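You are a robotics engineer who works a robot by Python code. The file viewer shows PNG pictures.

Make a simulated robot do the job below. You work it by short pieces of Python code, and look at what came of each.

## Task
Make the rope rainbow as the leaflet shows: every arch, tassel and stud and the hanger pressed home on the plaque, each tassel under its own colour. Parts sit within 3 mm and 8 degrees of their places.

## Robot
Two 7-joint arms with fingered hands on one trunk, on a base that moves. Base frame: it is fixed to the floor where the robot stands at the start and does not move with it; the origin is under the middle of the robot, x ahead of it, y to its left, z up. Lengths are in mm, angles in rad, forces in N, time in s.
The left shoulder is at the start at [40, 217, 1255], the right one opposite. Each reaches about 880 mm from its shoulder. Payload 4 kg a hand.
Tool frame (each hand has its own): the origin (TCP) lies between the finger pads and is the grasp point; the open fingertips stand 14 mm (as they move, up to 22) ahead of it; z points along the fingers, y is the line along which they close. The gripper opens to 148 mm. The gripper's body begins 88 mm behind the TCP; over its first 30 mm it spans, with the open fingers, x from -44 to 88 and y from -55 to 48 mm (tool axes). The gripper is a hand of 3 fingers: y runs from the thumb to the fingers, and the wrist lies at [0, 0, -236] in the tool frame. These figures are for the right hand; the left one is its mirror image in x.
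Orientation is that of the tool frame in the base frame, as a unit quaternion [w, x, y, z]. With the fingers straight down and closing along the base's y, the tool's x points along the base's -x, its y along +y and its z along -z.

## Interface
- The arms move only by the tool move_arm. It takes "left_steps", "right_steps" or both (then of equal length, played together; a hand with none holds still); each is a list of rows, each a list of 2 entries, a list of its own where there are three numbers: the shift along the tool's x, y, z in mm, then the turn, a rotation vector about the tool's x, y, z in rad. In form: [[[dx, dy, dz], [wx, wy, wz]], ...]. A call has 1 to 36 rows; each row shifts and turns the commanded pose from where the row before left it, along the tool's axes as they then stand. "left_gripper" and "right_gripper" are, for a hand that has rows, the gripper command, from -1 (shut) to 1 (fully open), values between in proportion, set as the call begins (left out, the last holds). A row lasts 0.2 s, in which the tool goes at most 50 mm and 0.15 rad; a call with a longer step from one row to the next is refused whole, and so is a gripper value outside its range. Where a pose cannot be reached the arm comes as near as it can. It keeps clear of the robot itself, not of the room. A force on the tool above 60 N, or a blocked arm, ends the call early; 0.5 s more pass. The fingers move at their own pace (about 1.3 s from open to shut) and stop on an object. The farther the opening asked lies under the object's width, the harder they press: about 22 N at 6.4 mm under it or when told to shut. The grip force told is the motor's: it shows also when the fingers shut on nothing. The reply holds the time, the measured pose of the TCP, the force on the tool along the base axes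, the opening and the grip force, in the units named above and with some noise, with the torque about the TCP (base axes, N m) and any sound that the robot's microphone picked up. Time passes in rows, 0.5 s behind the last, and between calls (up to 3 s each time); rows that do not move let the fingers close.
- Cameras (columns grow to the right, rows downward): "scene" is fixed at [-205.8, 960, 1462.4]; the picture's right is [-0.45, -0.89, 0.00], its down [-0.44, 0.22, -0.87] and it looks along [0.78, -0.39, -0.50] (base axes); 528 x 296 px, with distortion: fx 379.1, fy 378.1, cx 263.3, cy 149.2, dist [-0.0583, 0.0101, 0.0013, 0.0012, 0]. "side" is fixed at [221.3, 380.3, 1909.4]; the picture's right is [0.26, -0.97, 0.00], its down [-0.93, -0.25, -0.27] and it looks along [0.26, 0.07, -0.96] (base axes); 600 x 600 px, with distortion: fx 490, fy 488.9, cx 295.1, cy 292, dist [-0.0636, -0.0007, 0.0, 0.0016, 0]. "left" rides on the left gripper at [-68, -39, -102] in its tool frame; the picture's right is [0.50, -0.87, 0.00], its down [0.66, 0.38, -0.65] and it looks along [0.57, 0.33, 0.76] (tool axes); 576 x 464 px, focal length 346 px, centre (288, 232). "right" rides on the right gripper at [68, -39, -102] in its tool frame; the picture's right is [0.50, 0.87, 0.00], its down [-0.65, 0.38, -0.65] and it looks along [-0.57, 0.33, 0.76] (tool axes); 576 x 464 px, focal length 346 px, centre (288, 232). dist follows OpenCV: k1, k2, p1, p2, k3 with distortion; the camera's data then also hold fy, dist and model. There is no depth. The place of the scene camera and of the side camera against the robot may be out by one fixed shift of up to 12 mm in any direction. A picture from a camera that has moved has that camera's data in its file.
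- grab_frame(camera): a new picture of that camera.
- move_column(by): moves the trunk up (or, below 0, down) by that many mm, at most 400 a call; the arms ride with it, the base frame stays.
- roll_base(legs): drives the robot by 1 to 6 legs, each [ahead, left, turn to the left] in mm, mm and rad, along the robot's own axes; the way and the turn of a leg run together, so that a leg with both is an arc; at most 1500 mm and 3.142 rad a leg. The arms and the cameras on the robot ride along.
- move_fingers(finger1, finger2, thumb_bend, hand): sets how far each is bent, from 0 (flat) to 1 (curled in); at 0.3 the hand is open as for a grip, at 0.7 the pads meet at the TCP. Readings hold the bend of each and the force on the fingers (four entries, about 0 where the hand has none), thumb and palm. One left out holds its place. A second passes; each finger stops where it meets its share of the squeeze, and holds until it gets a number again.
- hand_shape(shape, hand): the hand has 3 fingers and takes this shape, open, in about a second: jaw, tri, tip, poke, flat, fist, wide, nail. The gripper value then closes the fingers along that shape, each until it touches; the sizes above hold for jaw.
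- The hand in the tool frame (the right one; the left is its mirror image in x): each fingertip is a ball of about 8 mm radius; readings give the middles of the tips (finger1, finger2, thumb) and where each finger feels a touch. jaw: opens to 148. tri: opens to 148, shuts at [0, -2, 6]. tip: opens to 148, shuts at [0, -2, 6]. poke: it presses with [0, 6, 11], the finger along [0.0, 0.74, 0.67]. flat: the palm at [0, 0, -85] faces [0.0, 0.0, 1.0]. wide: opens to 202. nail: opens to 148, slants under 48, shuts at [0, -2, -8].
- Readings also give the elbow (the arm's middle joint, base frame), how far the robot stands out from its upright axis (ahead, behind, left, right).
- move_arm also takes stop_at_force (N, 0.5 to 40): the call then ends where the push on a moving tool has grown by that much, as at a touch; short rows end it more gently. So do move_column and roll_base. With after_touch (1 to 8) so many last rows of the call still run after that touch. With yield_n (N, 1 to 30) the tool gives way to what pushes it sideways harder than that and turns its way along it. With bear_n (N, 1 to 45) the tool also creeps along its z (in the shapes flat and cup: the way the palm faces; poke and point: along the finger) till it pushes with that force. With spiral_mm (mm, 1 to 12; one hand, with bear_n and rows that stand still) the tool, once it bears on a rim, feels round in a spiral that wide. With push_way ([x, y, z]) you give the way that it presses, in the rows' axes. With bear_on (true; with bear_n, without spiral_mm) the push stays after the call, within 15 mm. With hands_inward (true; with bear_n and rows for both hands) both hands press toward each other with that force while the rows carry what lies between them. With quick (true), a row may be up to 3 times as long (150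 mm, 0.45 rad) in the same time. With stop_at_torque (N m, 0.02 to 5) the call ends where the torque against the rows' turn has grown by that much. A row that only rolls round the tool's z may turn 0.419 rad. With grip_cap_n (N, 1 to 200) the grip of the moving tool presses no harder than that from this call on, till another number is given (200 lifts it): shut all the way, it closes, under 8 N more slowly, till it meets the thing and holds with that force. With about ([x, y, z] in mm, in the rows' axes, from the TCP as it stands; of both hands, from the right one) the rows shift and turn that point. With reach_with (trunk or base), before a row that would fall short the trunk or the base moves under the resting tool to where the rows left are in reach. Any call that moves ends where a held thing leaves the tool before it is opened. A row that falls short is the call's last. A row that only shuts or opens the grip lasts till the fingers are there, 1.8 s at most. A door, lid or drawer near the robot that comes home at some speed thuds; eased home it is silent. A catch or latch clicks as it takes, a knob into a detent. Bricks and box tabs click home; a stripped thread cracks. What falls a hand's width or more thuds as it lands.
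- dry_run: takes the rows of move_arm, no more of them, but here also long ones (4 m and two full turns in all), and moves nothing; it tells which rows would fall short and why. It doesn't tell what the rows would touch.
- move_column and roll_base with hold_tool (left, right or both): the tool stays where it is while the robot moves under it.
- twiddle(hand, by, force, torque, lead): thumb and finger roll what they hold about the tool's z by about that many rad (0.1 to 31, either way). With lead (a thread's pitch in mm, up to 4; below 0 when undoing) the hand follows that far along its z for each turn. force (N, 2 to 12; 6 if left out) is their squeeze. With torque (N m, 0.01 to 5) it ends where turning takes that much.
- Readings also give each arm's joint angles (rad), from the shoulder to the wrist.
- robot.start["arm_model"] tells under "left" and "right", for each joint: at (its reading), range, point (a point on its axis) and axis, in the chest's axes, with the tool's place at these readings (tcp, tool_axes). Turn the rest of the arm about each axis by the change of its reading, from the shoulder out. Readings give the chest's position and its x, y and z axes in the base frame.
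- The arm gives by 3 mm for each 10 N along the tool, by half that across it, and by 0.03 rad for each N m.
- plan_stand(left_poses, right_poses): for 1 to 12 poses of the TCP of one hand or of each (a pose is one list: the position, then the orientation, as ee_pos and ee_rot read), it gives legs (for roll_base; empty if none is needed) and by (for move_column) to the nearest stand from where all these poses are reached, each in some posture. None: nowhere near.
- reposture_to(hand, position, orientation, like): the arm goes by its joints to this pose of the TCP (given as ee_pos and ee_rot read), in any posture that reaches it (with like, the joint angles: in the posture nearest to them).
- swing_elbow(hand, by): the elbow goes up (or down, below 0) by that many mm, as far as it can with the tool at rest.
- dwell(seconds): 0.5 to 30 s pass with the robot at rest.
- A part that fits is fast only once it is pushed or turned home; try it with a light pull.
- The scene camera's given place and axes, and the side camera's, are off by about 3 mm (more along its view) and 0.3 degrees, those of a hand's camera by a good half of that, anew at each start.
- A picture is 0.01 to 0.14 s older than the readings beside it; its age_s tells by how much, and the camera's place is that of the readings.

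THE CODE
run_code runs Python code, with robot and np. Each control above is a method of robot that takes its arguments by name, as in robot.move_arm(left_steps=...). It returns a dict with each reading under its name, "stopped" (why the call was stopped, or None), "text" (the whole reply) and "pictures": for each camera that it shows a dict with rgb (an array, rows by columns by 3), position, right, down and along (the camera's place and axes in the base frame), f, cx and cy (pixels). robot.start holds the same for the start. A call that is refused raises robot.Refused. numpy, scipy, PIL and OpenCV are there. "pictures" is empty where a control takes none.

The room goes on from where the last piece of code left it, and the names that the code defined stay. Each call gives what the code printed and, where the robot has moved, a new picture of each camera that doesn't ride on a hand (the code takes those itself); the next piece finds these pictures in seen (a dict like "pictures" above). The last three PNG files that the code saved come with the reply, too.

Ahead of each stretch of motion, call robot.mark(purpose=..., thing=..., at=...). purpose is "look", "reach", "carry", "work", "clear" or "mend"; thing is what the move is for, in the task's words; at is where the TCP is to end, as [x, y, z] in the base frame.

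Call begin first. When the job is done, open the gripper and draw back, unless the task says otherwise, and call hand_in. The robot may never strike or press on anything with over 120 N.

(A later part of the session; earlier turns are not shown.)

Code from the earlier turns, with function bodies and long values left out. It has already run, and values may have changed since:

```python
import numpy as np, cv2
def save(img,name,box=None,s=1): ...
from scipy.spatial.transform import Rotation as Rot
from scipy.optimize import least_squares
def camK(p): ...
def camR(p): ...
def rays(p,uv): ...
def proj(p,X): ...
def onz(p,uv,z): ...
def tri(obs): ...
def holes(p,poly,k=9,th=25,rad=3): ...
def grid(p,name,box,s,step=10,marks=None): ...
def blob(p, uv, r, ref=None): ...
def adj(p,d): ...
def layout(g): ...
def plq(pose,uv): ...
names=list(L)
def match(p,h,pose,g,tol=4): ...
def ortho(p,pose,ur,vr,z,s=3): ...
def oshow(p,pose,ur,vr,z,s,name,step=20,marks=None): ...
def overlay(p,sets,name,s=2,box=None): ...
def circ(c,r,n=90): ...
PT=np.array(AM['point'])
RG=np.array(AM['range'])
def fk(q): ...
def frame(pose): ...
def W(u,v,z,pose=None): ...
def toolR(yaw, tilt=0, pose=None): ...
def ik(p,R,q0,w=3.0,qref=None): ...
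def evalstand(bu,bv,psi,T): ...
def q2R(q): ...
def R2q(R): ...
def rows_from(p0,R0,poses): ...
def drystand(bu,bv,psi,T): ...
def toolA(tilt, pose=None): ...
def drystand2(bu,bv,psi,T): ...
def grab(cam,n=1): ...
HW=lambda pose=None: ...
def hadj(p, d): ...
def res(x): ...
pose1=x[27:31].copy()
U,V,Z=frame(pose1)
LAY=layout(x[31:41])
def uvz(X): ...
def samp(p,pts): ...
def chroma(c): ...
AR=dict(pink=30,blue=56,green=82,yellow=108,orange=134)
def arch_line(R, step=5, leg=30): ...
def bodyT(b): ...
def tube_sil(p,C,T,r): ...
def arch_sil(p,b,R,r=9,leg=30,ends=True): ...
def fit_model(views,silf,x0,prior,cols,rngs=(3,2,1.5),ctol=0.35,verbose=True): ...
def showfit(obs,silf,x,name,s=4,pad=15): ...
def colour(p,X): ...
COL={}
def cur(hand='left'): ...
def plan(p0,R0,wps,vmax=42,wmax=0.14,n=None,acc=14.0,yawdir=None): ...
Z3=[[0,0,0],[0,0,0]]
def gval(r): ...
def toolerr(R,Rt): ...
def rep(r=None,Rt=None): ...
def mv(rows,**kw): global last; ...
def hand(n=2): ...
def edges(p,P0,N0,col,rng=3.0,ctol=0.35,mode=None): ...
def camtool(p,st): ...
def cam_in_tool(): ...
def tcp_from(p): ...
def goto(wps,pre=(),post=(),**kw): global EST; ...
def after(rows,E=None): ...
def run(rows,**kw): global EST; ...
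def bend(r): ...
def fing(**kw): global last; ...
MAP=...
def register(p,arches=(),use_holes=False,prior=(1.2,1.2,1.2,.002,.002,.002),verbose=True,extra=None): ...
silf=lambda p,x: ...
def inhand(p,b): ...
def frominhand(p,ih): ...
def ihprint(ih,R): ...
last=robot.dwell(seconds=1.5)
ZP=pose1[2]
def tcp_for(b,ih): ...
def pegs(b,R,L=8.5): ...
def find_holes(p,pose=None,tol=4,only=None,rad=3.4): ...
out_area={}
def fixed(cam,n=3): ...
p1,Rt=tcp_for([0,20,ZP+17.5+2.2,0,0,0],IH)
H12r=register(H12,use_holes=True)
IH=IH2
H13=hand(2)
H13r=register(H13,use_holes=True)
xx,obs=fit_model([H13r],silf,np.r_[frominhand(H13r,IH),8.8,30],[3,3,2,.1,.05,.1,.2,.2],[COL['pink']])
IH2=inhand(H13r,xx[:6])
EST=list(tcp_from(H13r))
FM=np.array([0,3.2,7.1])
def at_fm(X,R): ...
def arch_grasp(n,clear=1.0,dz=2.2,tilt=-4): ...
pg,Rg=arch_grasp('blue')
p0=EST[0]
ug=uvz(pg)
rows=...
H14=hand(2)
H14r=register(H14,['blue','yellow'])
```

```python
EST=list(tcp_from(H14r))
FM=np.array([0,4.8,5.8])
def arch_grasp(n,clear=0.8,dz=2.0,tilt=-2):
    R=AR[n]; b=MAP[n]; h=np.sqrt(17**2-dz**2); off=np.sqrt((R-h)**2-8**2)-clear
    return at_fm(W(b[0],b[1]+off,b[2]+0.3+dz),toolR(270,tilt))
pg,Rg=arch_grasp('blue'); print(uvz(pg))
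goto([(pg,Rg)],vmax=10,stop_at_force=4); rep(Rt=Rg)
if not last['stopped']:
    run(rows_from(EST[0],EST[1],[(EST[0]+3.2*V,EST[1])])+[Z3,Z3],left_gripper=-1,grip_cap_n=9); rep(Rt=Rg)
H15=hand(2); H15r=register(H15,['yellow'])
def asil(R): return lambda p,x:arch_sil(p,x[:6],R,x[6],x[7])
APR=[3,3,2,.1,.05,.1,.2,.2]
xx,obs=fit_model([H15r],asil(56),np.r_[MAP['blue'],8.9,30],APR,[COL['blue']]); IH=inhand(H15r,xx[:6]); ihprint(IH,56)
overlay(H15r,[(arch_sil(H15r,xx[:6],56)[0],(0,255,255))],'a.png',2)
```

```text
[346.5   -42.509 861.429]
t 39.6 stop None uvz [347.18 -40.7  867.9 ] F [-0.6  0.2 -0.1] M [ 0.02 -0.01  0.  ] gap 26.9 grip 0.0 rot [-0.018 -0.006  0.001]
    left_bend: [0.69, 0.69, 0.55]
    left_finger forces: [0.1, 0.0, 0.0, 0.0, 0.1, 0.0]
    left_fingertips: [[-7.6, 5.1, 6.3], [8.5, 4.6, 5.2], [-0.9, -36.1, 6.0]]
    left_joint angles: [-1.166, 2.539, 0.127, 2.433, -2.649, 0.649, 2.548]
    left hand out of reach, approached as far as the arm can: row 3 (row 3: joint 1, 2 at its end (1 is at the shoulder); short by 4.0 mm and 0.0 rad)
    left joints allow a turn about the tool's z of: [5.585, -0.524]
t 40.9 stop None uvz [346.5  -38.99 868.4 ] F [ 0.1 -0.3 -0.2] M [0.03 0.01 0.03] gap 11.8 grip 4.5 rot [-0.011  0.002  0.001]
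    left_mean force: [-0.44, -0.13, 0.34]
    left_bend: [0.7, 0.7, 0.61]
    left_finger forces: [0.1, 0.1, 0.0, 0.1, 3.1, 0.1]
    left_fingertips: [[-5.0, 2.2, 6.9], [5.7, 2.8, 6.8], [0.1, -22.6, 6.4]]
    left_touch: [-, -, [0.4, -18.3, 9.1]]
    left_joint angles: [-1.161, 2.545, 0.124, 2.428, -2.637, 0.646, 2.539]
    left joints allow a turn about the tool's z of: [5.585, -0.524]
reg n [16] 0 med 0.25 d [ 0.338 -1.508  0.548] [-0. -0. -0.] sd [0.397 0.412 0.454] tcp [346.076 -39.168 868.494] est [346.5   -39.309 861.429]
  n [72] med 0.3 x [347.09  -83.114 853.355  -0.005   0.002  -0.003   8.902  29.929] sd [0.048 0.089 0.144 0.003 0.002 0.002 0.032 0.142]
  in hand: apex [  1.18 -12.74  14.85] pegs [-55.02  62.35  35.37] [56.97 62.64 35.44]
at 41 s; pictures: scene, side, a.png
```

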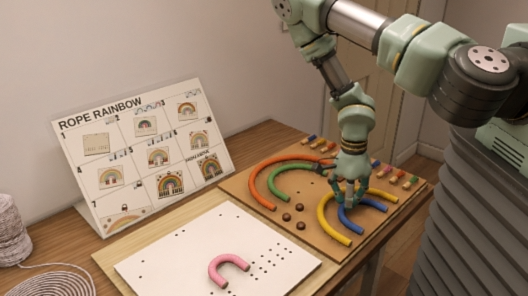

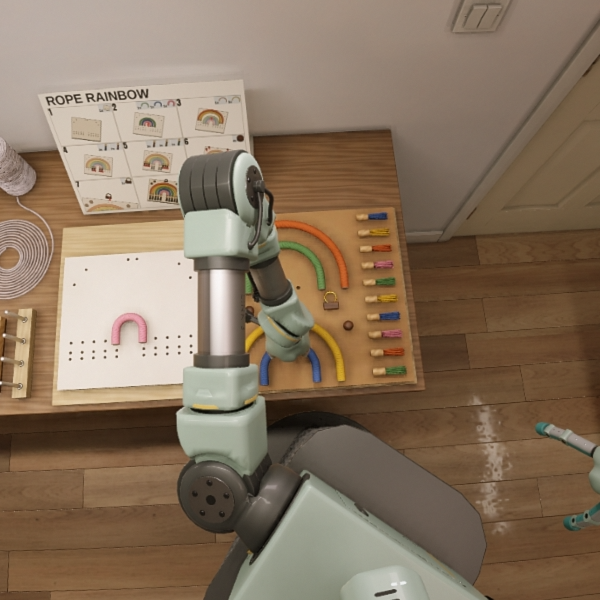

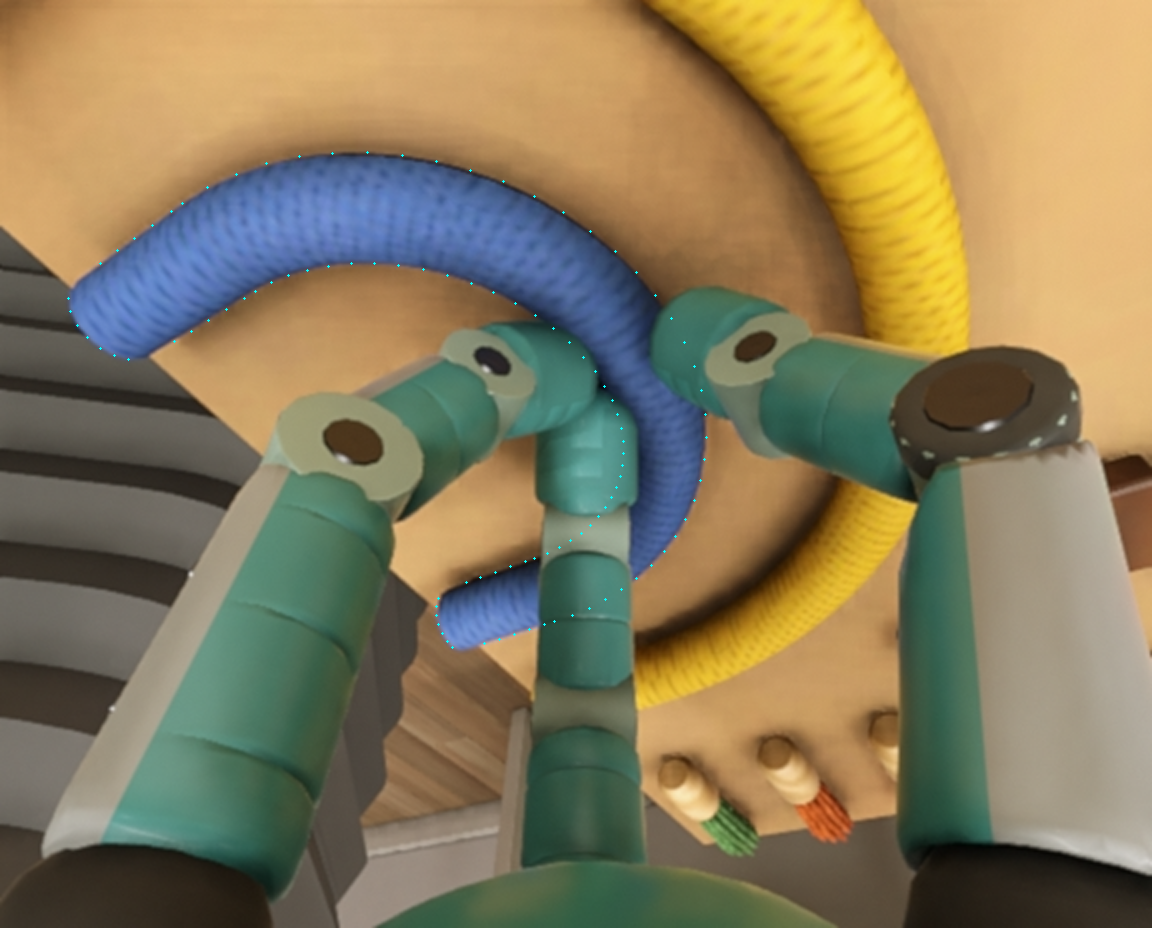

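```python
def chest():
    return np.array(last['chest position']),np.array(last['chest axes']).T
def ik_el(p,R,q0,zel,dz=0):
    c,A=chest(); c=c+[0,0,dz]; pl=A.T@(p-c); Rl=A.T@R
    def f(q):
        t,Rr,pts=fk(q); return np.r_[t-pl,300*Rot.from_matrix(Rr@Rl.T).as_rotvec(),0.3*(pts[3][2]-zel)]
    s=least_squares(f,q0); return s.x,np.linalg.norm(s.fun),uvz(c+A@fk(s.x)[2][3])
qn=np.array(last['left_joint angles']); c,A=chest(); print(uvz(c+A@fk(qn)[0]),uvz(np.array(last['left_ee_pos'])),uvz(np.array(last['left_elbow'])),fk(qn)[2][3],uvz(c+A@PT[1]))
print(RG.T)
for nm,(p,R) in dict(blue=(pg,Rg),yellow=(W(346.5,10,862),Rg),orange=(W(346.5,240,862),Rg),tnear=(W(536,-100,862),toolR(270,-5)),tfar=(W(536,260,862),toolR(270,5)),tR=(W(134,-29,868),toolR(180,-12)),tL=(W(-134,-29,868),toolR(180,12))).items():
    q=np.array([0.269,1.831,-0.255,2.274,-1.888,1.71,0.5])
    print(nm)
    for zel in(0,40,80,110,130):
        q,e,el=ik_el(p,R,q,zel); print('  ',zel,q.round(2),round(e,1),el.round())
```

```text
[345.426 -42.319 870.984] [346.495 -38.986 868.4  ] [ 273.761   87.823 1348.6  ] [326.394 415.757  96.793] [ 259.01  -268.338 1255.689]
[[-1.152 -0.401 -2.566  0.035 -2.862 -2.862 -3.002]
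 [ 2.967  2.566  2.566  2.513  2.862  2.862  3.002]]
blue
   0 [ 1.67  1.02 -2.44  2.42 -2.48  1.19  1.85] 0.0 [ 145.   80. 1254.]
   40 [ 1.83  0.87 -2.71  2.42 -2.49  0.97  2.08] 0.0 [ 191.   90. 1293.]
   80 [ 1.93  0.64 -2.96  2.42 -2.63  0.71  2.47] 0.0 [ 264.   90. 1333.]
   110 [ 1.95  0.28 -3.25  2.42 -3.3   0.52  3.4 ] 1.7 [ 383.   61. 1358.]
   130 [ 1.96  0.27 -3.25  2.42 -3.3   0.51  3.4 ] 7.3 [ 383.   61. 1360.]
yellow
   0 [-1.47  2.04  0.79  2.26 -2.3   1.19  1.57] 0.0 [ 121.   71. 1254.]
   40 [-1.28  2.17  0.5   2.26 -2.25  0.96  1.75] 0.0 [ 158.   82. 1294.]
   80 [-1.17  2.36  0.25  2.26 -2.26  0.69  2.  ] 0.0 [ 213.   87. 1333.]
   110 [-1.13  2.59  0.03  2.26 -2.47  0.41  2.46] 0.0 [ 287.   81. 1363.]
   130 [-1.14  2.82 -0.15  2.26 -3.26  0.28  3.41] 2.9 [ 361.   63. 1374.]
orange
   0 [ 1.64  0.94 -2.29  1.32 -1.61  1.14  0.61] 0.0 [ 178.   89. 1253.]
   40 [ 1.81  0.79 -2.71  1.32 -1.19  0.88  0.56] 0.0 [ 220.   94. 1293.]
   80 [ 1.88  0.47 -3.28  1.33 -0.15  0.64 -0.01] 2.6 [ 320.   87. 1325.]
   110 [ 1.89  0.46 -3.29  1.34 -0.14  0.62 -0.01] 11.1 [ 319.   86. 1328.]
   130 [ 1.89  0.46 -3.29  1.35 -0.14  0.61 -0.  ] 16.7 [ 319.   85. 1331.]
tnear
   0 [-1.53  2.73  0.91  2.13 -2.15  1.11  2.12] 0.0 [ 369.   81. 1253.]
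   40 [-1.4   2.84  0.73  2.13 -2.06  0.88  2.26] 0.0 [ 402.   67. 1293.]
   80 [-1.29  2.99  0.54  2.13 -2.    0.6   2.45] 0.0 [ 444.   38. 1333.]
   110 [-1.2   3.18  0.35  2.13 -2.06  0.3   2.76] 0.0 [ 492.   -7. 1363.]
   130 [-1.13  3.43  0.14  2.14 -3.81  0.14  4.71] 2.0 [ 545.  -73. 1377.]
tfar
   0 [ 1.63  0.41 -2.52  0.96 -1.23  1.    0.72] 0.0 [ 366.   82. 1253.]
   40 [ 1.72  0.15 -3.16  0.97 -0.27  0.78  0.35] 4.0 [ 434.   53. 1281.]
   80 [ 1.74  0.15 -3.17  1.01 -0.26  0.74  0.36] 14.8 [ 434.   52. 1288.]
   110 [ 1.76  0.15 -3.17  1.04 -0.25  0.72  0.37] 23.0 [ 434.   52. 1293.]
   130 [ 1.76  0.15 -3.17  1.06 -0.25  0.71  0.37] 28.5 [ 434.   52. 1296.]
tR
   0 [ 1.17  1.7  -1.96  2.41 -2.62  1.48 -0.47] 0.0 [ -46.  -65. 1254.]
   40 [-0.07  1.74 -0.86  2.41 -2.57  1.26 -0.25] 0.0 [ -16.  -30. 1294.]
   80 [-0.64  1.93 -0.49  2.41 -2.6   0.98  0.07] 0.0 [  39.   14. 1334.]
   110 [-0.98  2.27 -0.47  2.41 -2.94  0.66  0.77] 1.2 [ 154.   67. 1360.]
   130 [-0.97  2.28 -0.48  2.42 -2.93  0.65  0.77] 6.8 [ 154.   66. 1362.]
tL
   0 [-1.45  1.92 -1.06  1.44 -1.41 -1.37  0.05] 0.0 [  42.   27. 1254.]
   40 [-0.94  1.86 -1.29  1.44 -1.75 -1.11  0.06] 0.0 [  14.    2. 1294.]
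   80 [ 0.16  1.87 -1.92  1.44 -2.48 -0.78  0.34] 0.0 [ -39.  -69. 1334.]
   110 [ 0.45  1.92 -2.04  1.45 -2.78 -0.72  0.53] 7.7 [ -54.  -98. 1340.]
   130 [ 0.44  1.92 -2.04  1.46 -2.78 -0.71  0.53] 13.4 [ -54.  -98. 1342.]
at 41 s; pictures: none, as the robot has not moved
```

```python
EST=list(tcp_from(H15r))
robot.mark(purpose='mend',thing='blue arch',at=(EST[0]-[0,0,7]).round().tolist())
fing(finger1=0.686,finger2=0.686,thumb_bend=0.56); rep()
last=robot.move_column(by=-7.0); rep(); EST[0]=EST[0]-[0,0,7]; print(last['trunk travel left (down, up)'])
H16=hand(2); H16r=register(H16,['yellow'])
xx,obs=fit_model([H16r],asil(56),np.r_[MAP['blue'],8.9,30],APR,[COL['blue']]); IH=inhand(H16r,xx[:6]); ihprint(IH,56)
```

```text
t 42.0 stop None uvz [346.37 -39.05 868.3 ] F [0.2 0.  0.2] M [-0.03  0.01  0.  ] gap 26.1 grip 0.1 
    left_mean force: [-0.1, -0.17, 0.29]
    left_bend: [0.68, 0.68, 0.56]
    left_finger forces: [0.1, 0.0, 0.1, 0.1, 0.0, 0.1]
    left_fingertips: [[-10.1, 6.3, 5.6], [10.9, 5.5, 5.9], [0.6, -33.3, 6.3]]
    left_joint angles: [-1.161, 2.545, 0.124, 2.428, -2.637, 0.648, 2.539]
t 43.0 stop None uvz [346.18 -38.98 862.1 ] F [-0.4  0.4  0.7] M [ 0.01  0.01 -0.01] gap 25.6 grip 0.1 
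    left_bend: [0.68, 0.68, 0.56]
    left_finger forces: [0.3, 0.2, 0.0, 0.0, 0.1, 0.1]
    left_fingertips: [[-9.9, 5.5, 5.9], [10.9, 5.5, 5.9], [0.6, -33.3, 6.3]]
    left_touch: [[-11.4, -0.9, 7.5], -, -]
    left_joint angles: [-1.166, 2.534, 0.134, 2.426, -2.625, 0.656, 2.517]
[-416.0, 90.0]
reg n [16] 0 med 0.13 d [ 0.45  -0.449  0.634] [-0.    -0.001  0.   ] sd [0.429 0.456 0.589] tcp [345.662 -39.251 861.646] est [346.076 -39.168 861.494]
  n [72] med 0.27 x [346.922 -83.121 853.501  -0.006   0.002  -0.002   8.877  29.968] sd [0.045 0.076 0.128 0.003 0.002 0.002 0.031 0.14 ]
  in hand: apex [  1.4  -12.51   7.89] pegs [-54.84  62.54  28.47] [57.16 62.89 28.49]
at 43 s; pictures: scene, side
```

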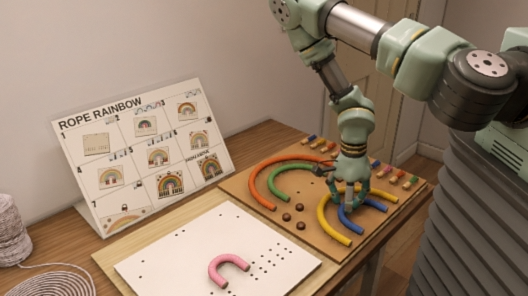

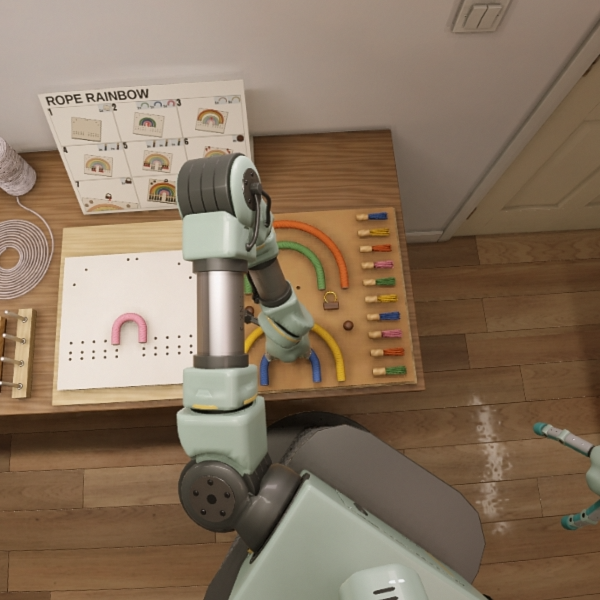

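```python
EST=list(tcp_from(H16r))
run([Z3],left_gripper=-1,grip_cap_n=9); rep()
H17=hand(2); H17r=register(H17,['yellow'])
xx,obs=fit_model([H17r],asil(56),np.r_[xx[:6],8.9,30],APR,[COL['blue']]); IH=inhand(H17r,xx[:6]); ihprint(IH,56)
overlay(H17r,[(arch_sil(H17r,xx[:6],56)[0],(0,255,255))],'a.png',2)
```

```text
t 43.9 stop None uvz [346.34 -39.14 862.4 ] F [-0.3 -2.2  0.8] M [0.01 0.03 0.  ] gap 15.4 grip 9.1 
    left_mean force: [-1.36, -0.51, 0.32]
    left_bend: [0.69, 0.69, 0.6]
    left_finger forces: [3.4, 0.1, 0.0, 0.0, 1.6, 0.0]
    left_fingertips: [[-6.5, 5.0, 6.9], [7.7, 4.0, 7.0], [-0.6, -27.3, 6.0]]
    left_touch: [[-3.6, 0.4, 7.0], -, [1.2, -21.1, 6.7]]
    left_joint angles: [-1.166, 2.534, 0.134, 2.426, -2.623, 0.656, 2.517]
    left joints allow a turn about the tool's z of: [5.585, -0.524]
reg n [18] 0 med 0.15 d [ 0.509 -0.434  0.568] [-0. -0.  0.] sd [0.431 0.458 0.59 ] tcp [345.804 -39.275 861.875] est [345.662 -39.251 861.646]
  n [70] med 0.31 x [346.955 -83.073 853.556  -0.007   0.002  -0.003   8.882  29.955] sd [0.046 0.082 0.135 0.003 0.002 0.002 0.031 0.141]
  in hand: apex [  1.34 -12.59   8.13] pegs [-54.97  62.43  28.61] [57.03 62.87 28.67]
at 44 s; pictures: scene, side, a.png
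```

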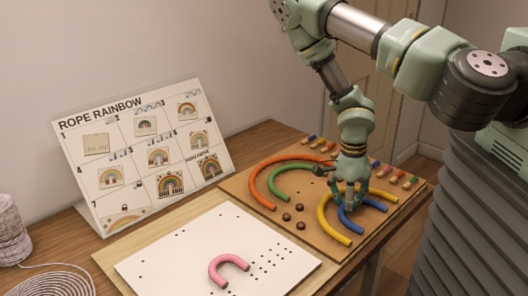

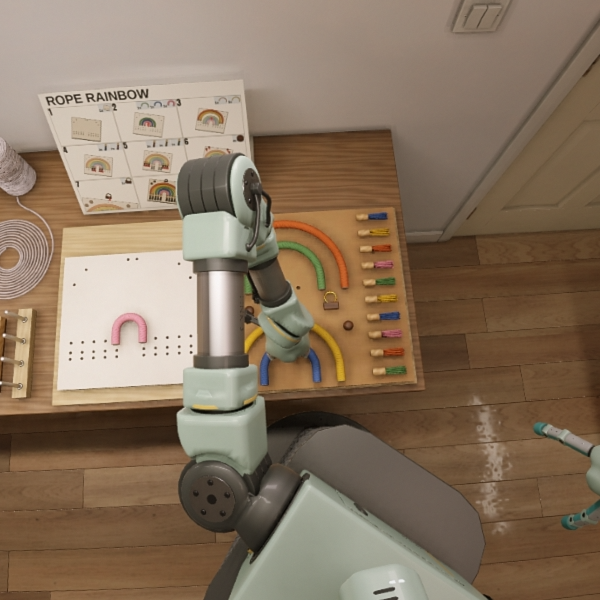

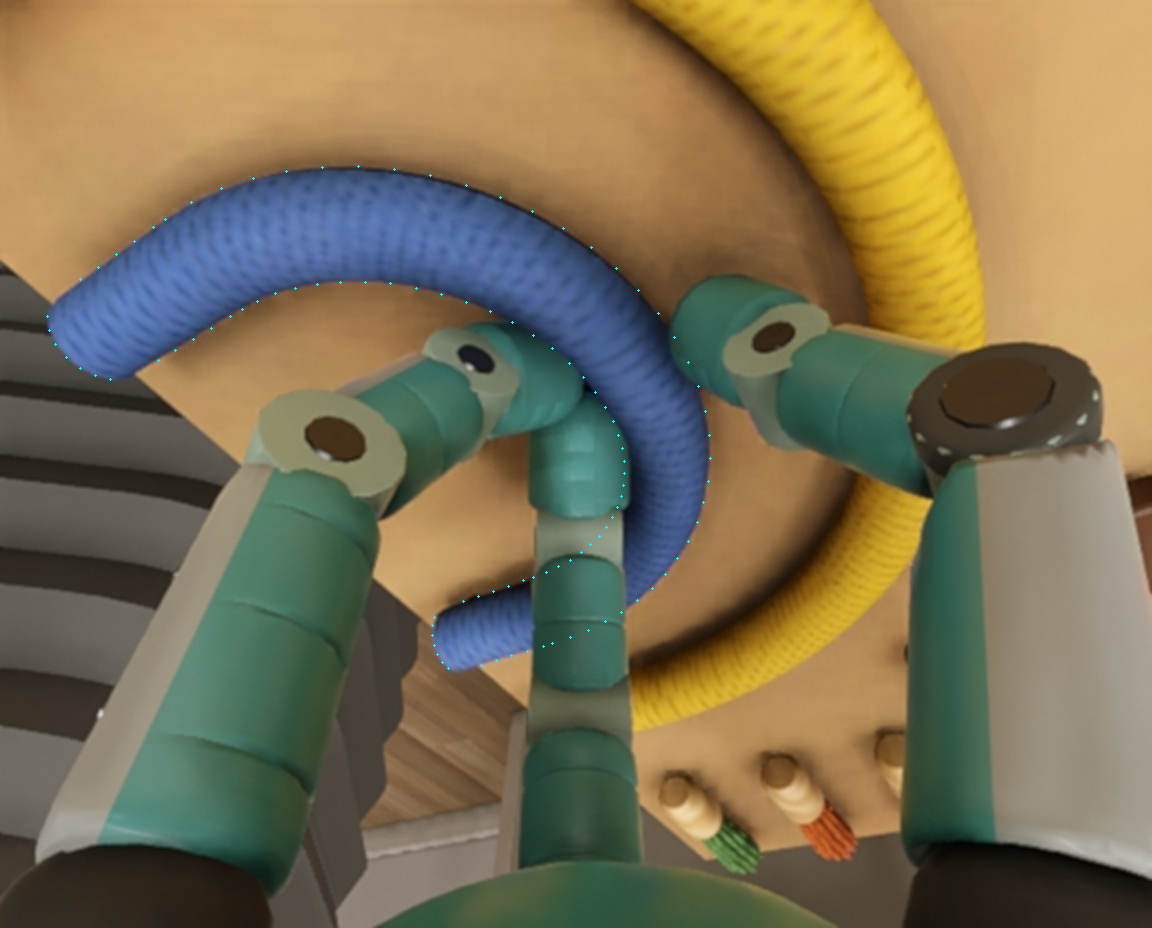

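```python
run([Z3,Z3],left_gripper=-1,grip_cap_n=14); rep()
H18=hand(2); H18r=register(H18,['yellow'])
xx,obs=fit_model([H18r],asil(56),np.r_[xx[:6],8.9,30],APR,[COL['blue']]); IH=inhand(H18r,xx[:6]); ihprint(IH,56)
overlay(H18r,[(arch_sil(H18r,xx[:6],56)[0],(0,255,255))],'a.png',2)
```

```text
t 44.4 stop None uvz [346.21 -39.21 861.8 ] F [-1.2 -1.3 -0.1] M [-0.04  0.04 -0.01] gap 17.6 grip 13.9 
    left_mean force: [-1.8, -0.38, -0.21]
    left_bend: [0.7, 0.71, 0.6]
    left_finger forces: [0.1, 0.0, 0.1, 0.0, 11.4, 0.0]
    left_fingertips: [[-5.6, 3.4, 6.0], [5.7, 3.0, 6.1], [-0.9, -24.6, 5.6]]
    left_touch: [-, -, [1.5, -19.4, 5.2]]
    left_joint angles: [-1.168, 2.534, 0.134, 2.424, -2.625, 0.656, 2.517]
    left joints allow a turn about the tool's z of: [5.585, -0.524]
reg n [15] 0 med 0.16 d [ 0.548 -0.445  0.492] [-0. -0.  0.] sd [0.433 0.467 0.597] tcp [345.71  -39.365 861.203] est [345.662 -39.251 861.646]
  n [70] med 0.31 x [347.192 -83.161 853.591  -0.001   0.002  -0.002   8.891  29.953] sd [0.044 0.082 0.127 0.003 0.002 0.002 0.031 0.14 ]
  in hand: apex [  1.62 -12.55   7.11] pegs [-54.63  62.4   28.04] [57.37 62.75 28.07]
at 44 s; pictures: scene, side, a.png
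```

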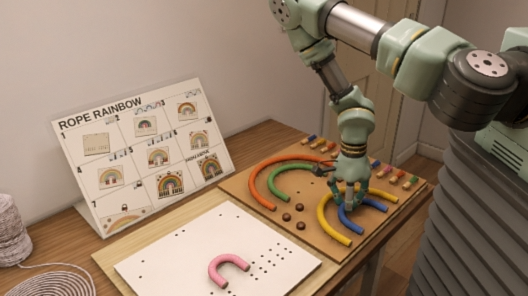

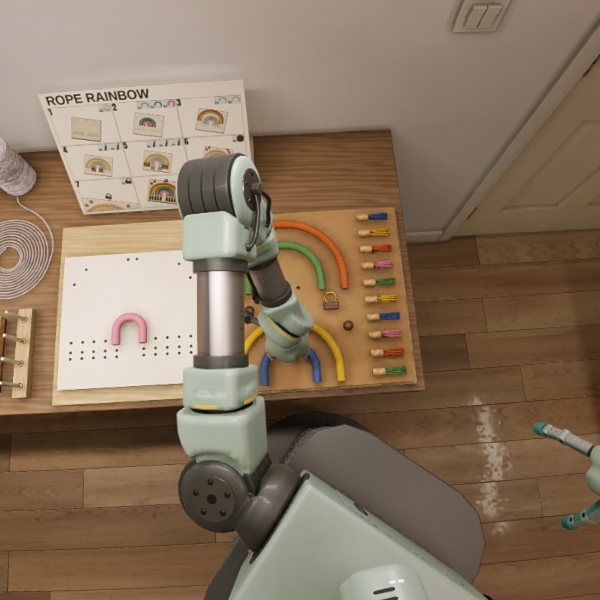

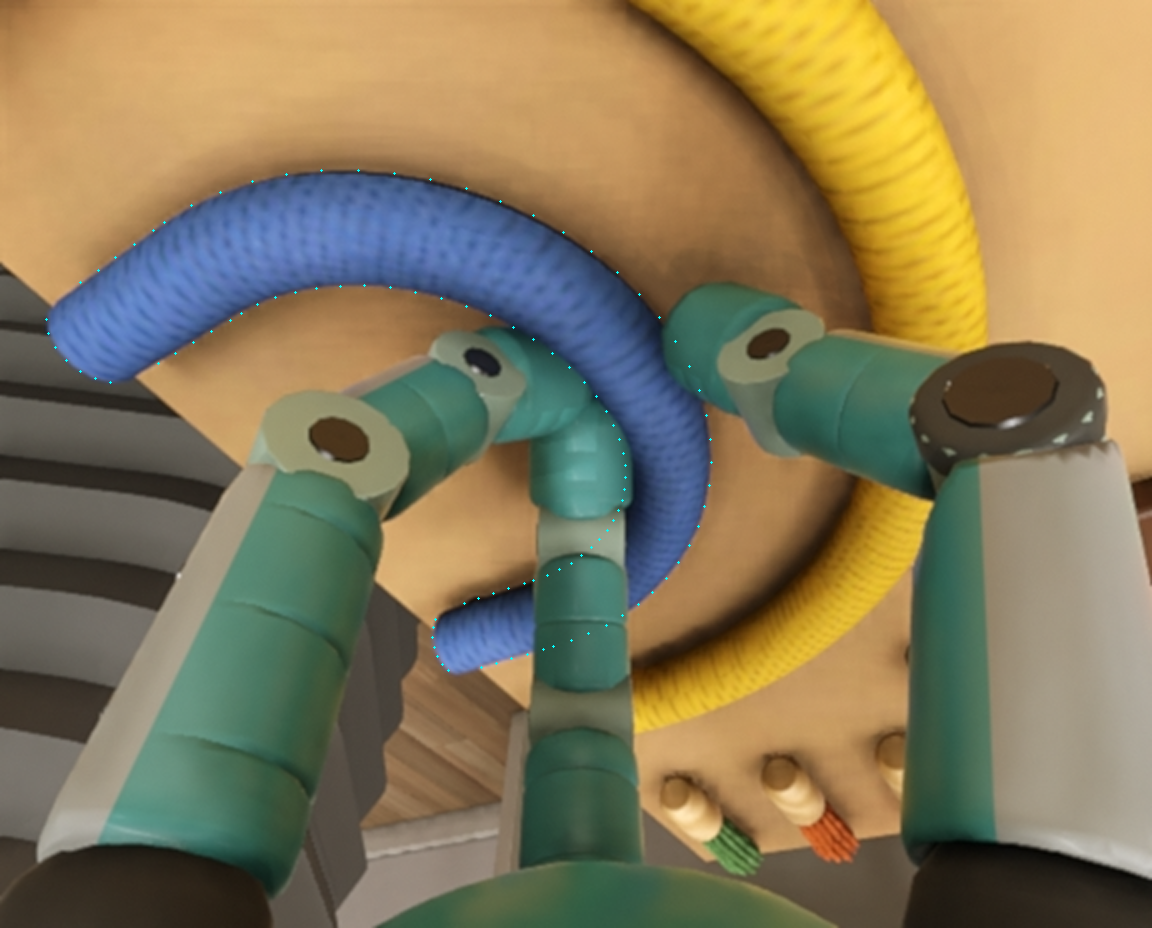

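```python
EST=list(tcp_from(H18r))
def arch_at(R,tip,pitch,du=0,dv=0):
    # body pose with the peg tips 'tip' mm over the plaque, over their holes
    Rm=Rot.from_rotvec([pitch,0,0]).as_matrix(); c=np.array([du,dv,ZP+tip])-Rm@[0,-20,-17.5]
    return np.r_[c,pitch,0,0]
pt,Rt=tcp_for(arch_at(56,18,0.06),IH); print(uvz(pt))
robot.mark(purpose='carry',thing='blue arch',at=pt.round().tolist())
p0,R0_=EST; u0=uvz(p0); ut=uvz(pt)
p1=p0-1.8*V+[0,0,1]; p2=p1+[0,0,16]
rows=rows_from(p0,R0_,[(p1,R0_)])+plan(p1,R0_,[(p2,R0_)],n=3)
rows+=plan(p2,R0_,[(W(u0[0]-25,u0[1]+18,912),R0_),(W(50,ut[1]-5,914),Rt),(pt,Rt)],vmax=32)
print(len(rows)); run(rows); rep(Rt=Rt)
def look_arch(n,regs=(),holes=True,fx=True,show=True):
    global EST,IH,xx,Hc
    R=AR[n]; Hc=register(hand(2),regs,use_holes=holes); EST=list(tcp_from(Hc))
    xx,obs=fit_model([Hc],asil(R),np.r_[frominhand(Hc,IH),8.9,30],[3,3,3,.1,.1,.1,.2,.2],[COL[n]],rngs=(7,5,3,2,1.5))
    IH=inhand(Hc,xx[:6]); ihprint(IH,R); print('  pegs',uvz(pegs(xx[:6],R)).round(2).tolist())
    if show: overlay(Hc,[(arch_sil(Hc,xx[:6],R)[0],(0,255,255)),(HW(),(255,0,0)),(pegs(xx[:6],R),(0,0,255))],'a.png',2)
look_arch('blue')
```

```text
[ -1.581  62.158 895.128]
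17
t 49.2 stop None uvz [ -0.26  64.24 892.7 ] F [ 0.1 -0.1 -0.9] M [ 0.02 -0.02 -0.03] gap 17.6 grip 14.0 rot [-0.003 -0.002 -0.002]
    left_bend: [0.7, 0.71, 0.6]
    left_finger forces: [0.0, 0.1, 0.1, 0.0, 12.3, 0.1]
    left_fingertips: [[-5.1, 3.9, 6.1], [5.7, 3.0, 6.1], [-0.2, -26.6, 4.7]]
    left_touch: [-, -, [1.0, -20.8, 5.2]]
    left_joint angles: [-0.67, 2.21, -1.051, 1.89, -2.093, -0.339, 1.679]
    left joints allow a turn about the tool's z of: [5.236, -1.396]
reg n [] 0 med 0.0 d [0. 0. 0.] [0. 0. 0.] sd [1.2 1.2 1.2] tcp [ -1.278  64.546 892.735] est [ -1.581  62.158 895.128]
  n [75] med 0.36 x [ -1.349  21.72  881.625   0.075   0.002  -0.028   8.828  29.792] sd [0.044 0.072 0.131 0.003 0.002 0.002 0.03  0.139]
  in hand: apex [  1.5  -12.89   7.13] pegs [-56.61  60.34  28.99] [55.35 63.43 29.32]
  pegs [[-57.91, 4.65, 862.88], [54.04, 1.52, 862.49]]
at 49 s; pictures: scene, side, a.png
```

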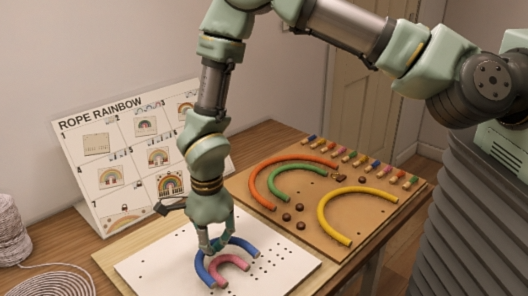

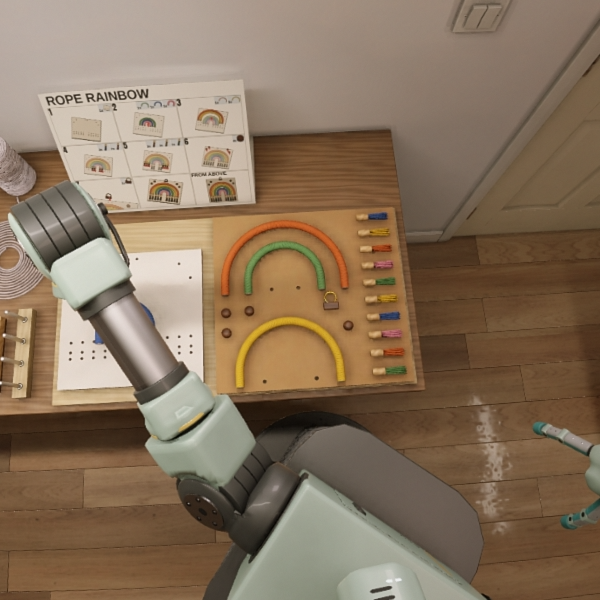

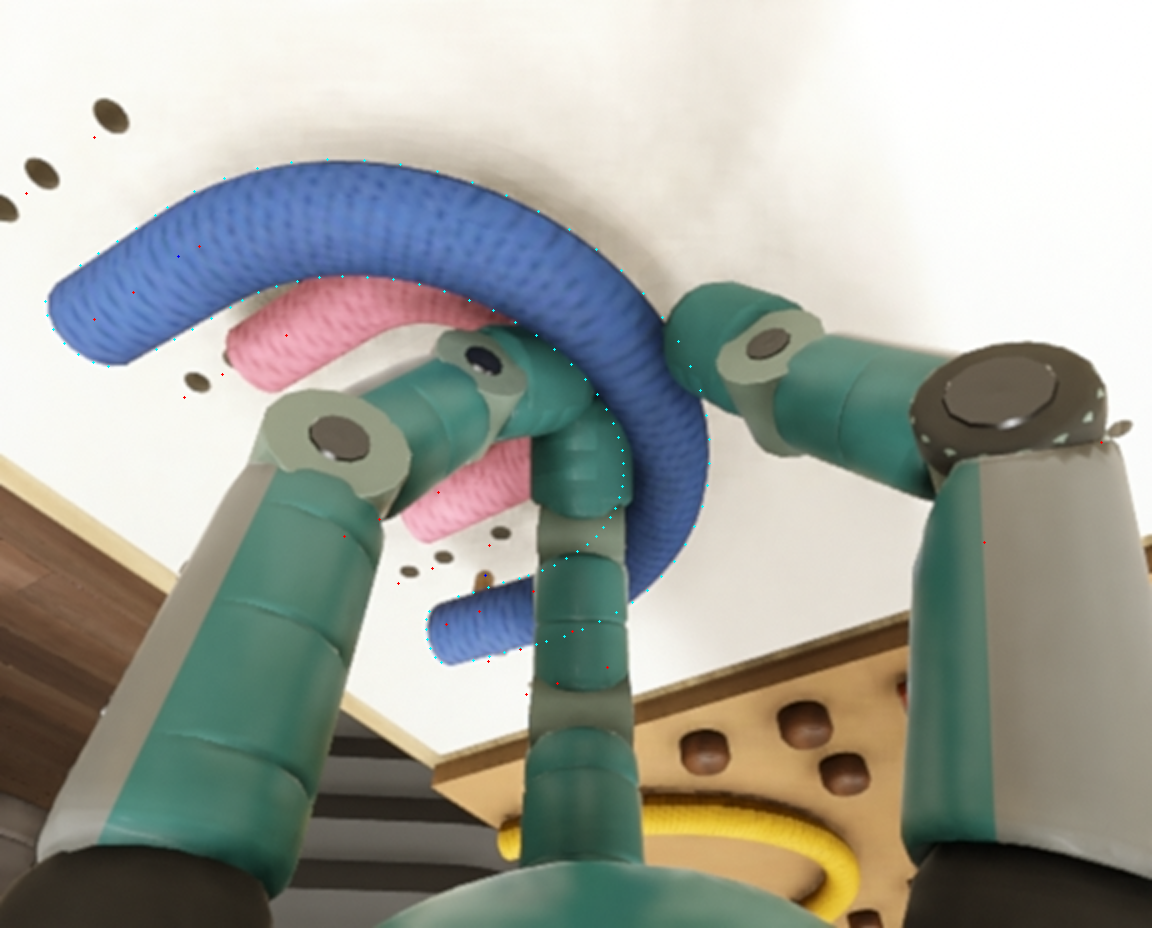

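```python
PP=pose1.copy()      # plaque pose (may move); pose1 stays the table frame
HW=lambda pose=None: plq(PP if pose is None else pose,[LAY[n] for n in names])
def measure_plaque(n=2,start=None):
    global PP,Sx,Cx
    Sx=fixed('side',n); Cx=fixed('scene',n); P_=PP.copy() if start is None else start
    for it in range(3):
        ms=[(p,find_holes(p,P_,tol=3 if it==0 else 1.2)) for p in(Sx,Cx)]
        def f(x):
            q=[x[0],x[1],ZP,x[2]]
            return np.concatenate([(proj(p,plq(q,[LAY[k] for k in m]))-np.array(list(m.values()))).ravel() for p,m in ms if m]+[(x-P_[[0,1,3]])*[.01,.01,1]])
        s=least_squares(f,P_[[0,1,3]],loss='soft_l1',f_scale=0.2); P_=np.array([s.x[0],s.x[1],ZP,s.x[2]])
    PP=P_; print('plaque n',[len(m) for p,m in ms],'rms',s.fun.std().round(2),'uv',uvz(PP[:3])[:2],'yaw',round(PP[3]-pose1[3],4))
measure_plaque(3,start=np.r_[W(0,4,ZP),pose1[3]])
overlay(Cx,[(HW(),(255,0,0))],'a.png',5,(100,180,340,296))
overlay(Sx,[(HW(),(255,0,0))],'b.png',5,(40,230,240,410))
```

```text
plaque n [18, 18] rms 0.07 uv [-0.348  3.799] yaw -0.0004
at 49 s; pictures: a.png, b.png
```

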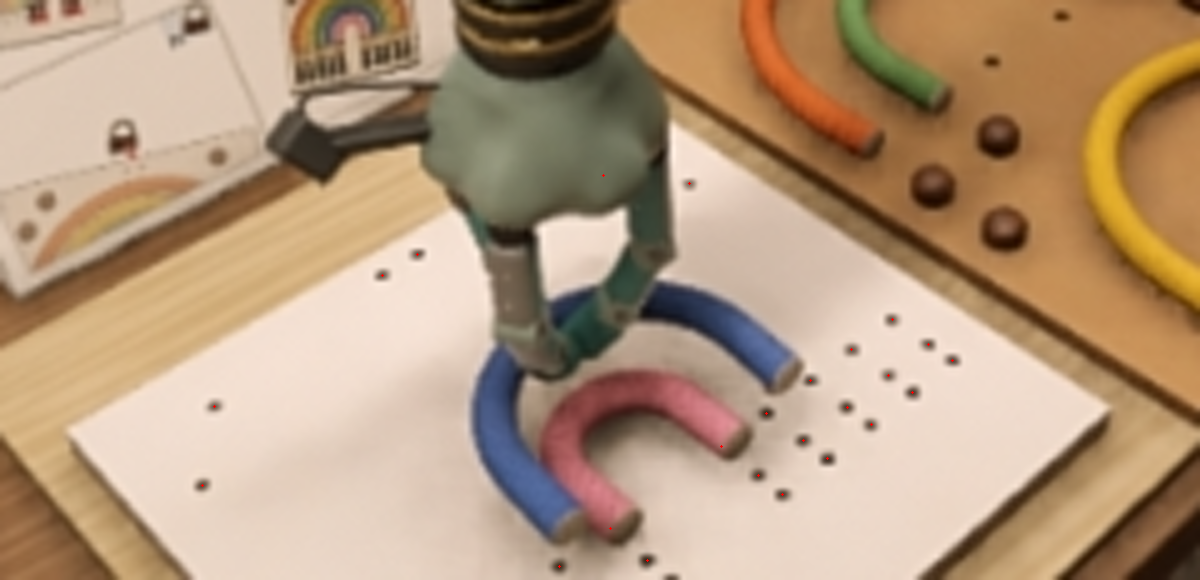

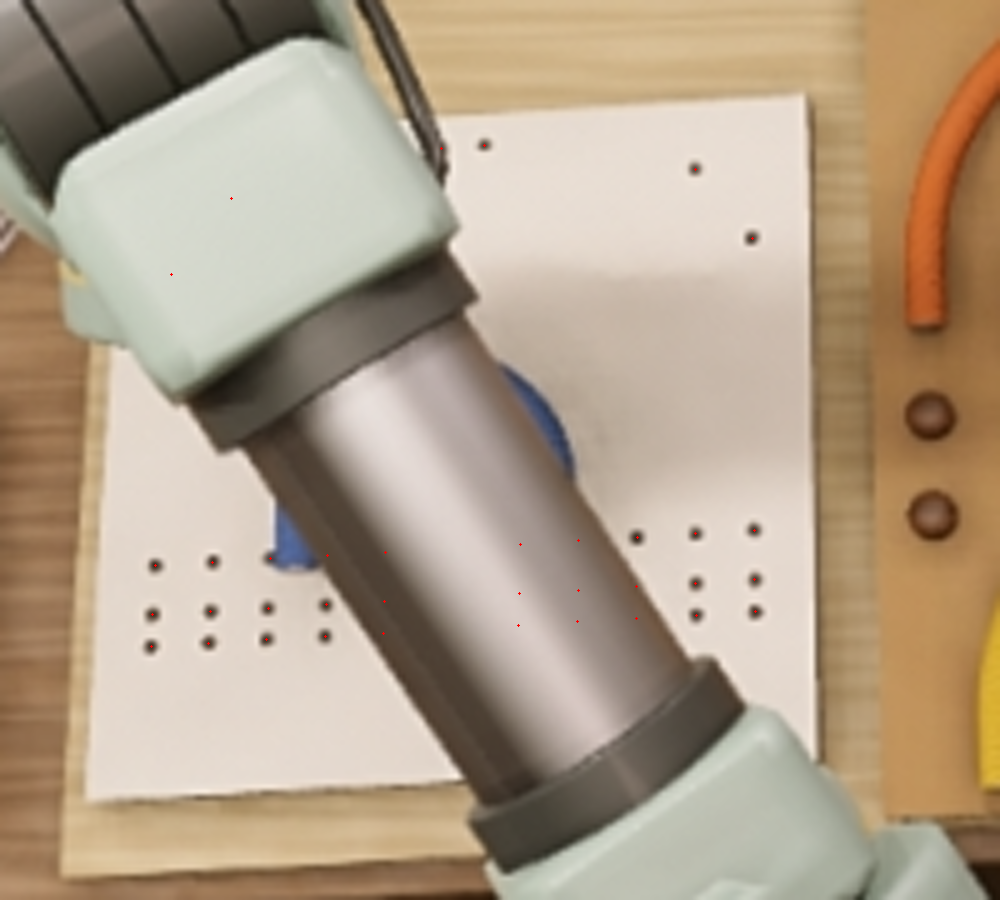

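```python
def P2T(b):
    a=PP[3]-pose1[3]; Rz=Rot.from_rotvec([0,0,a]); o=uvz(PP[:3])*[1,1,0]
    return np.r_[o+Rz.apply(b[:3]),(Rz*Rot.from_rotvec(b[3:6])).as_rotvec()]
def puv(X):
    Up,Vp,_=frame(PP); d=np.array(X,float)-PP[:3]; return np.stack([d@Up,d@Vp,d[...,2]],-1)
PLACED={'pink':[0,20,ZP+9,0,0,0]}
def register(p,arches=(),use_holes=False,prior=(1.2,1.2,1.2,.002,.002,.002),verbose=True,extra=None):
    x=np.zeros(6); prior=np.array(prior)
    for n,b in PLACED.items(): MAP[n]=P2T(np.array(b,float))
    for rng in(4,2,1.5):
        q=adj(p,x); obs=[]
        for n in arches:
            X,T,C=arch_sil(q,MAP[n],AR[n],8.9); P0=proj(q,X); tt=proj(q,X+0.2*T)-P0; tt/=np.linalg.norm(tt,axis=1,keepdims=True)+1e-9
            N=np.c_[-tt[:,1],tt[:,0]]; N*=np.sign(((P0-proj(q,C))*N).sum(1))[:,None]
            off,ok=edges(q,P0,N,COL[n],rng*2); ok&=((X-q['position'])@camR(q)[2])>20
            if ok.any(): obs.append((X[ok],(P0+N*off[:,None])[ok],N[ok]))
        hm=find_holes(q,tol=2.2*rng) if use_holes else {}
        hm={k:v for k,v in hm.items() if 2.85<out_area[k]<3.6}
        HX=plq(PP,[LAY[n] for n in hm]) if hm else None
        def f(x):
            q=adj(p,x); r=[((proj(q,X)-E)*N).sum(1)/0.6 for X,E,N in obs]
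            if hm: r.append(((proj(q,HX)-np.array(list(hm.values())))/0.15).ravel())
            if extra: r.append(extra(q))
            return np.concatenate(r+[np.zeros(1)])
        if rng==4: x=least_squares(lambda x:np.r_[np.sign(f(x))*np.sqrt(np.log1p((f(x)/8)**2))*8,x/prior],x,x_scale=prior).x
        def ff(x):
            r=f(x); return np.r_[np.sign(r)*np.sqrt(np.log1p(r**2)),x/prior]
        s=least_squares(ff,x,x_scale=prior); x=s.x
    q=adj(p,x); B=np.c_[U,V,Z]
    if verbose: print('reg n',[len(o[0]) for o in obs],len(hm),'med',np.median(np.abs(f(x))).round(2),'d',(x[:3]@B).round(2),x[3:]@B,'sd',np.sqrt(np.diag(np.linalg.inv(s.jac.T@s.jac)))[:3].round(2),'tcp',uvz(tcp_from(q)[0]).round(2),'est',uvz(EST[0]).round(2))
    return q
def look_arch(n,regs=(),holes=True,show=True):
    global EST,IH,xx,Hc
    R=AR[n]; Hc=register(hand(2),regs,use_holes=holes); EST=list(tcp_from(Hc))
    xx,obs=fit_model([Hc],asil(R),np.r_[frominhand(Hc,IH),8.9,30],[3,3,3,.1,.1,.1,.2,.2],[COL[n]],rngs=(7,5,3,2,1.5))
    IH=inhand(Hc,xx[:6]); ihprint(IH,R); print('  pegs',puv(pegs(xx[:6],R)).round(2).tolist(),'apex',puv(bodyT(xx[:6])[0]+bodyT(xx[:6])[1]@[0,R,0]).round(2))
    if show: overlay(Hc,[(arch_sil(Hc,xx[:6],R)[0],(0,255,255)),(HW(),(255,0,0)),(pegs(xx[:6],R),(0,0,255))],'a.png',2)
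look_arch('blue',['pink'])
overlay(Cx,[(arch_sil(Cx,xx[:6],56)[0],(0,255,255)),(pegs(xx[:6],56),(255,255,0))],'b.png',10,(180,220,290,296))
```

```text
reg n [34] 6 med 0.39 d [ 0.16 -1.12  1.4 ] [-0.002 -0.002  0.001] sd [0.28 0.21 0.2 ] tcp [ -0.84  63.36 894.35] est [ -1.28  64.55 892.74]
  n [75] med 0.37 x [ -0.822  20.518 883.312   0.073   0.     -0.026   8.825  29.792] sd [0.045 0.072 0.131 0.003 0.002 0.002 0.03  0.14 ]
  in hand: apex [  1.5  -12.9    7.12] pegs [-56.61  60.34  28.98] [55.35 63.43 29.32]
  pegs [[-56.97, -0.49, 16.3], [54.99, -3.41, 16.15]] apex [ 0.98 72.55 39.22]
at 49 s; pictures: a.png, b.png
```

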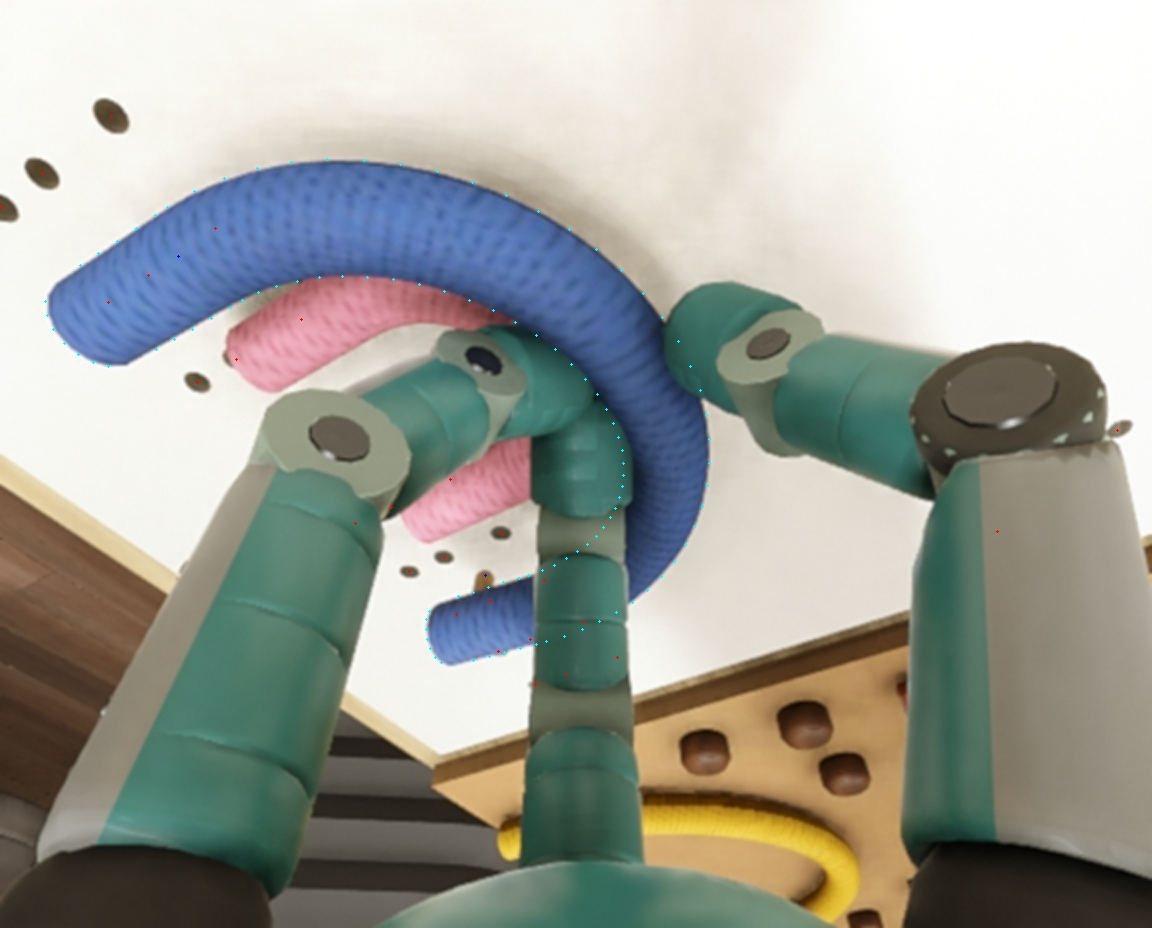

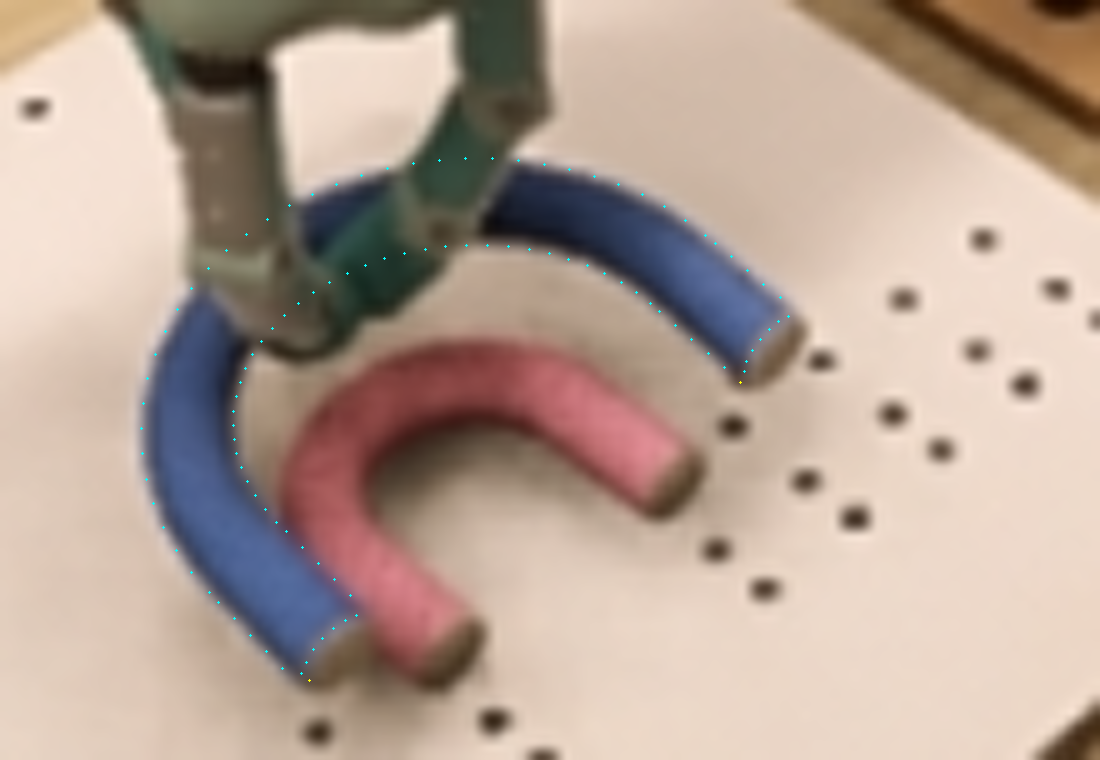

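```python
pt,Rt=tcp_for(P2T(arch_at(56,2.5,0.14)),IH)
goto([(pt,Rt)],vmax=6,wmax=0.04); rep(Rt=Rt)
look_arch('blue',['pink'])
```

```text
t 50.3 stop None uvz [ -1.13  63.27 885.  ] F [-0.2  0.4  0.3] M [-0.01  0.   -0.01] gap 17.6 grip 13.9 rot [-0.002 -0.002 -0.   ]
    left_bend: [0.7, 0.71, 0.6]
    left_finger forces: [0.1, 0.1, 0.0, 0.0, 12.3, 0.0]
    left_fingertips: [[-5.1, 3.9, 6.1], [5.7, 3.0, 6.1], [-0.2, -26.6, 4.7]]
    left_touch: [-, -, [0.0, -21.4, 5.1]]
    left_joint angles: [-0.466, 2.124, -1.108, 1.929, -2.063, -0.159, 1.499]
    left joints allow a turn about the tool's z of: [5.236, -1.745]
reg n [41] 6 med 0.49 d [ 0.63 -0.23  0.2 ] [-0.002 -0.002  0.001] sd [0.29 0.14 0.19] tcp [ -0.98  62.64 884.96] est [ -1.49  63.15 884.67]
  n [73] med 0.38 x [  0.164  20.659 871.088   0.14   -0.     -0.001   8.834  29.813] sd [0.046 0.069 0.14  0.003 0.002 0.002 0.031 0.143]
  in hand: apex [  1.53 -12.91   7.12] pegs [-56.69  60.26  28.9 ] [55.26 63.48 29.38]
  pegs [[-55.51, -0.46, 2.79], [56.49, -0.55, 2.79]] apex [ 0.55 72.31 30.72]
at 50 s; pictures: scene, side, a.png
```

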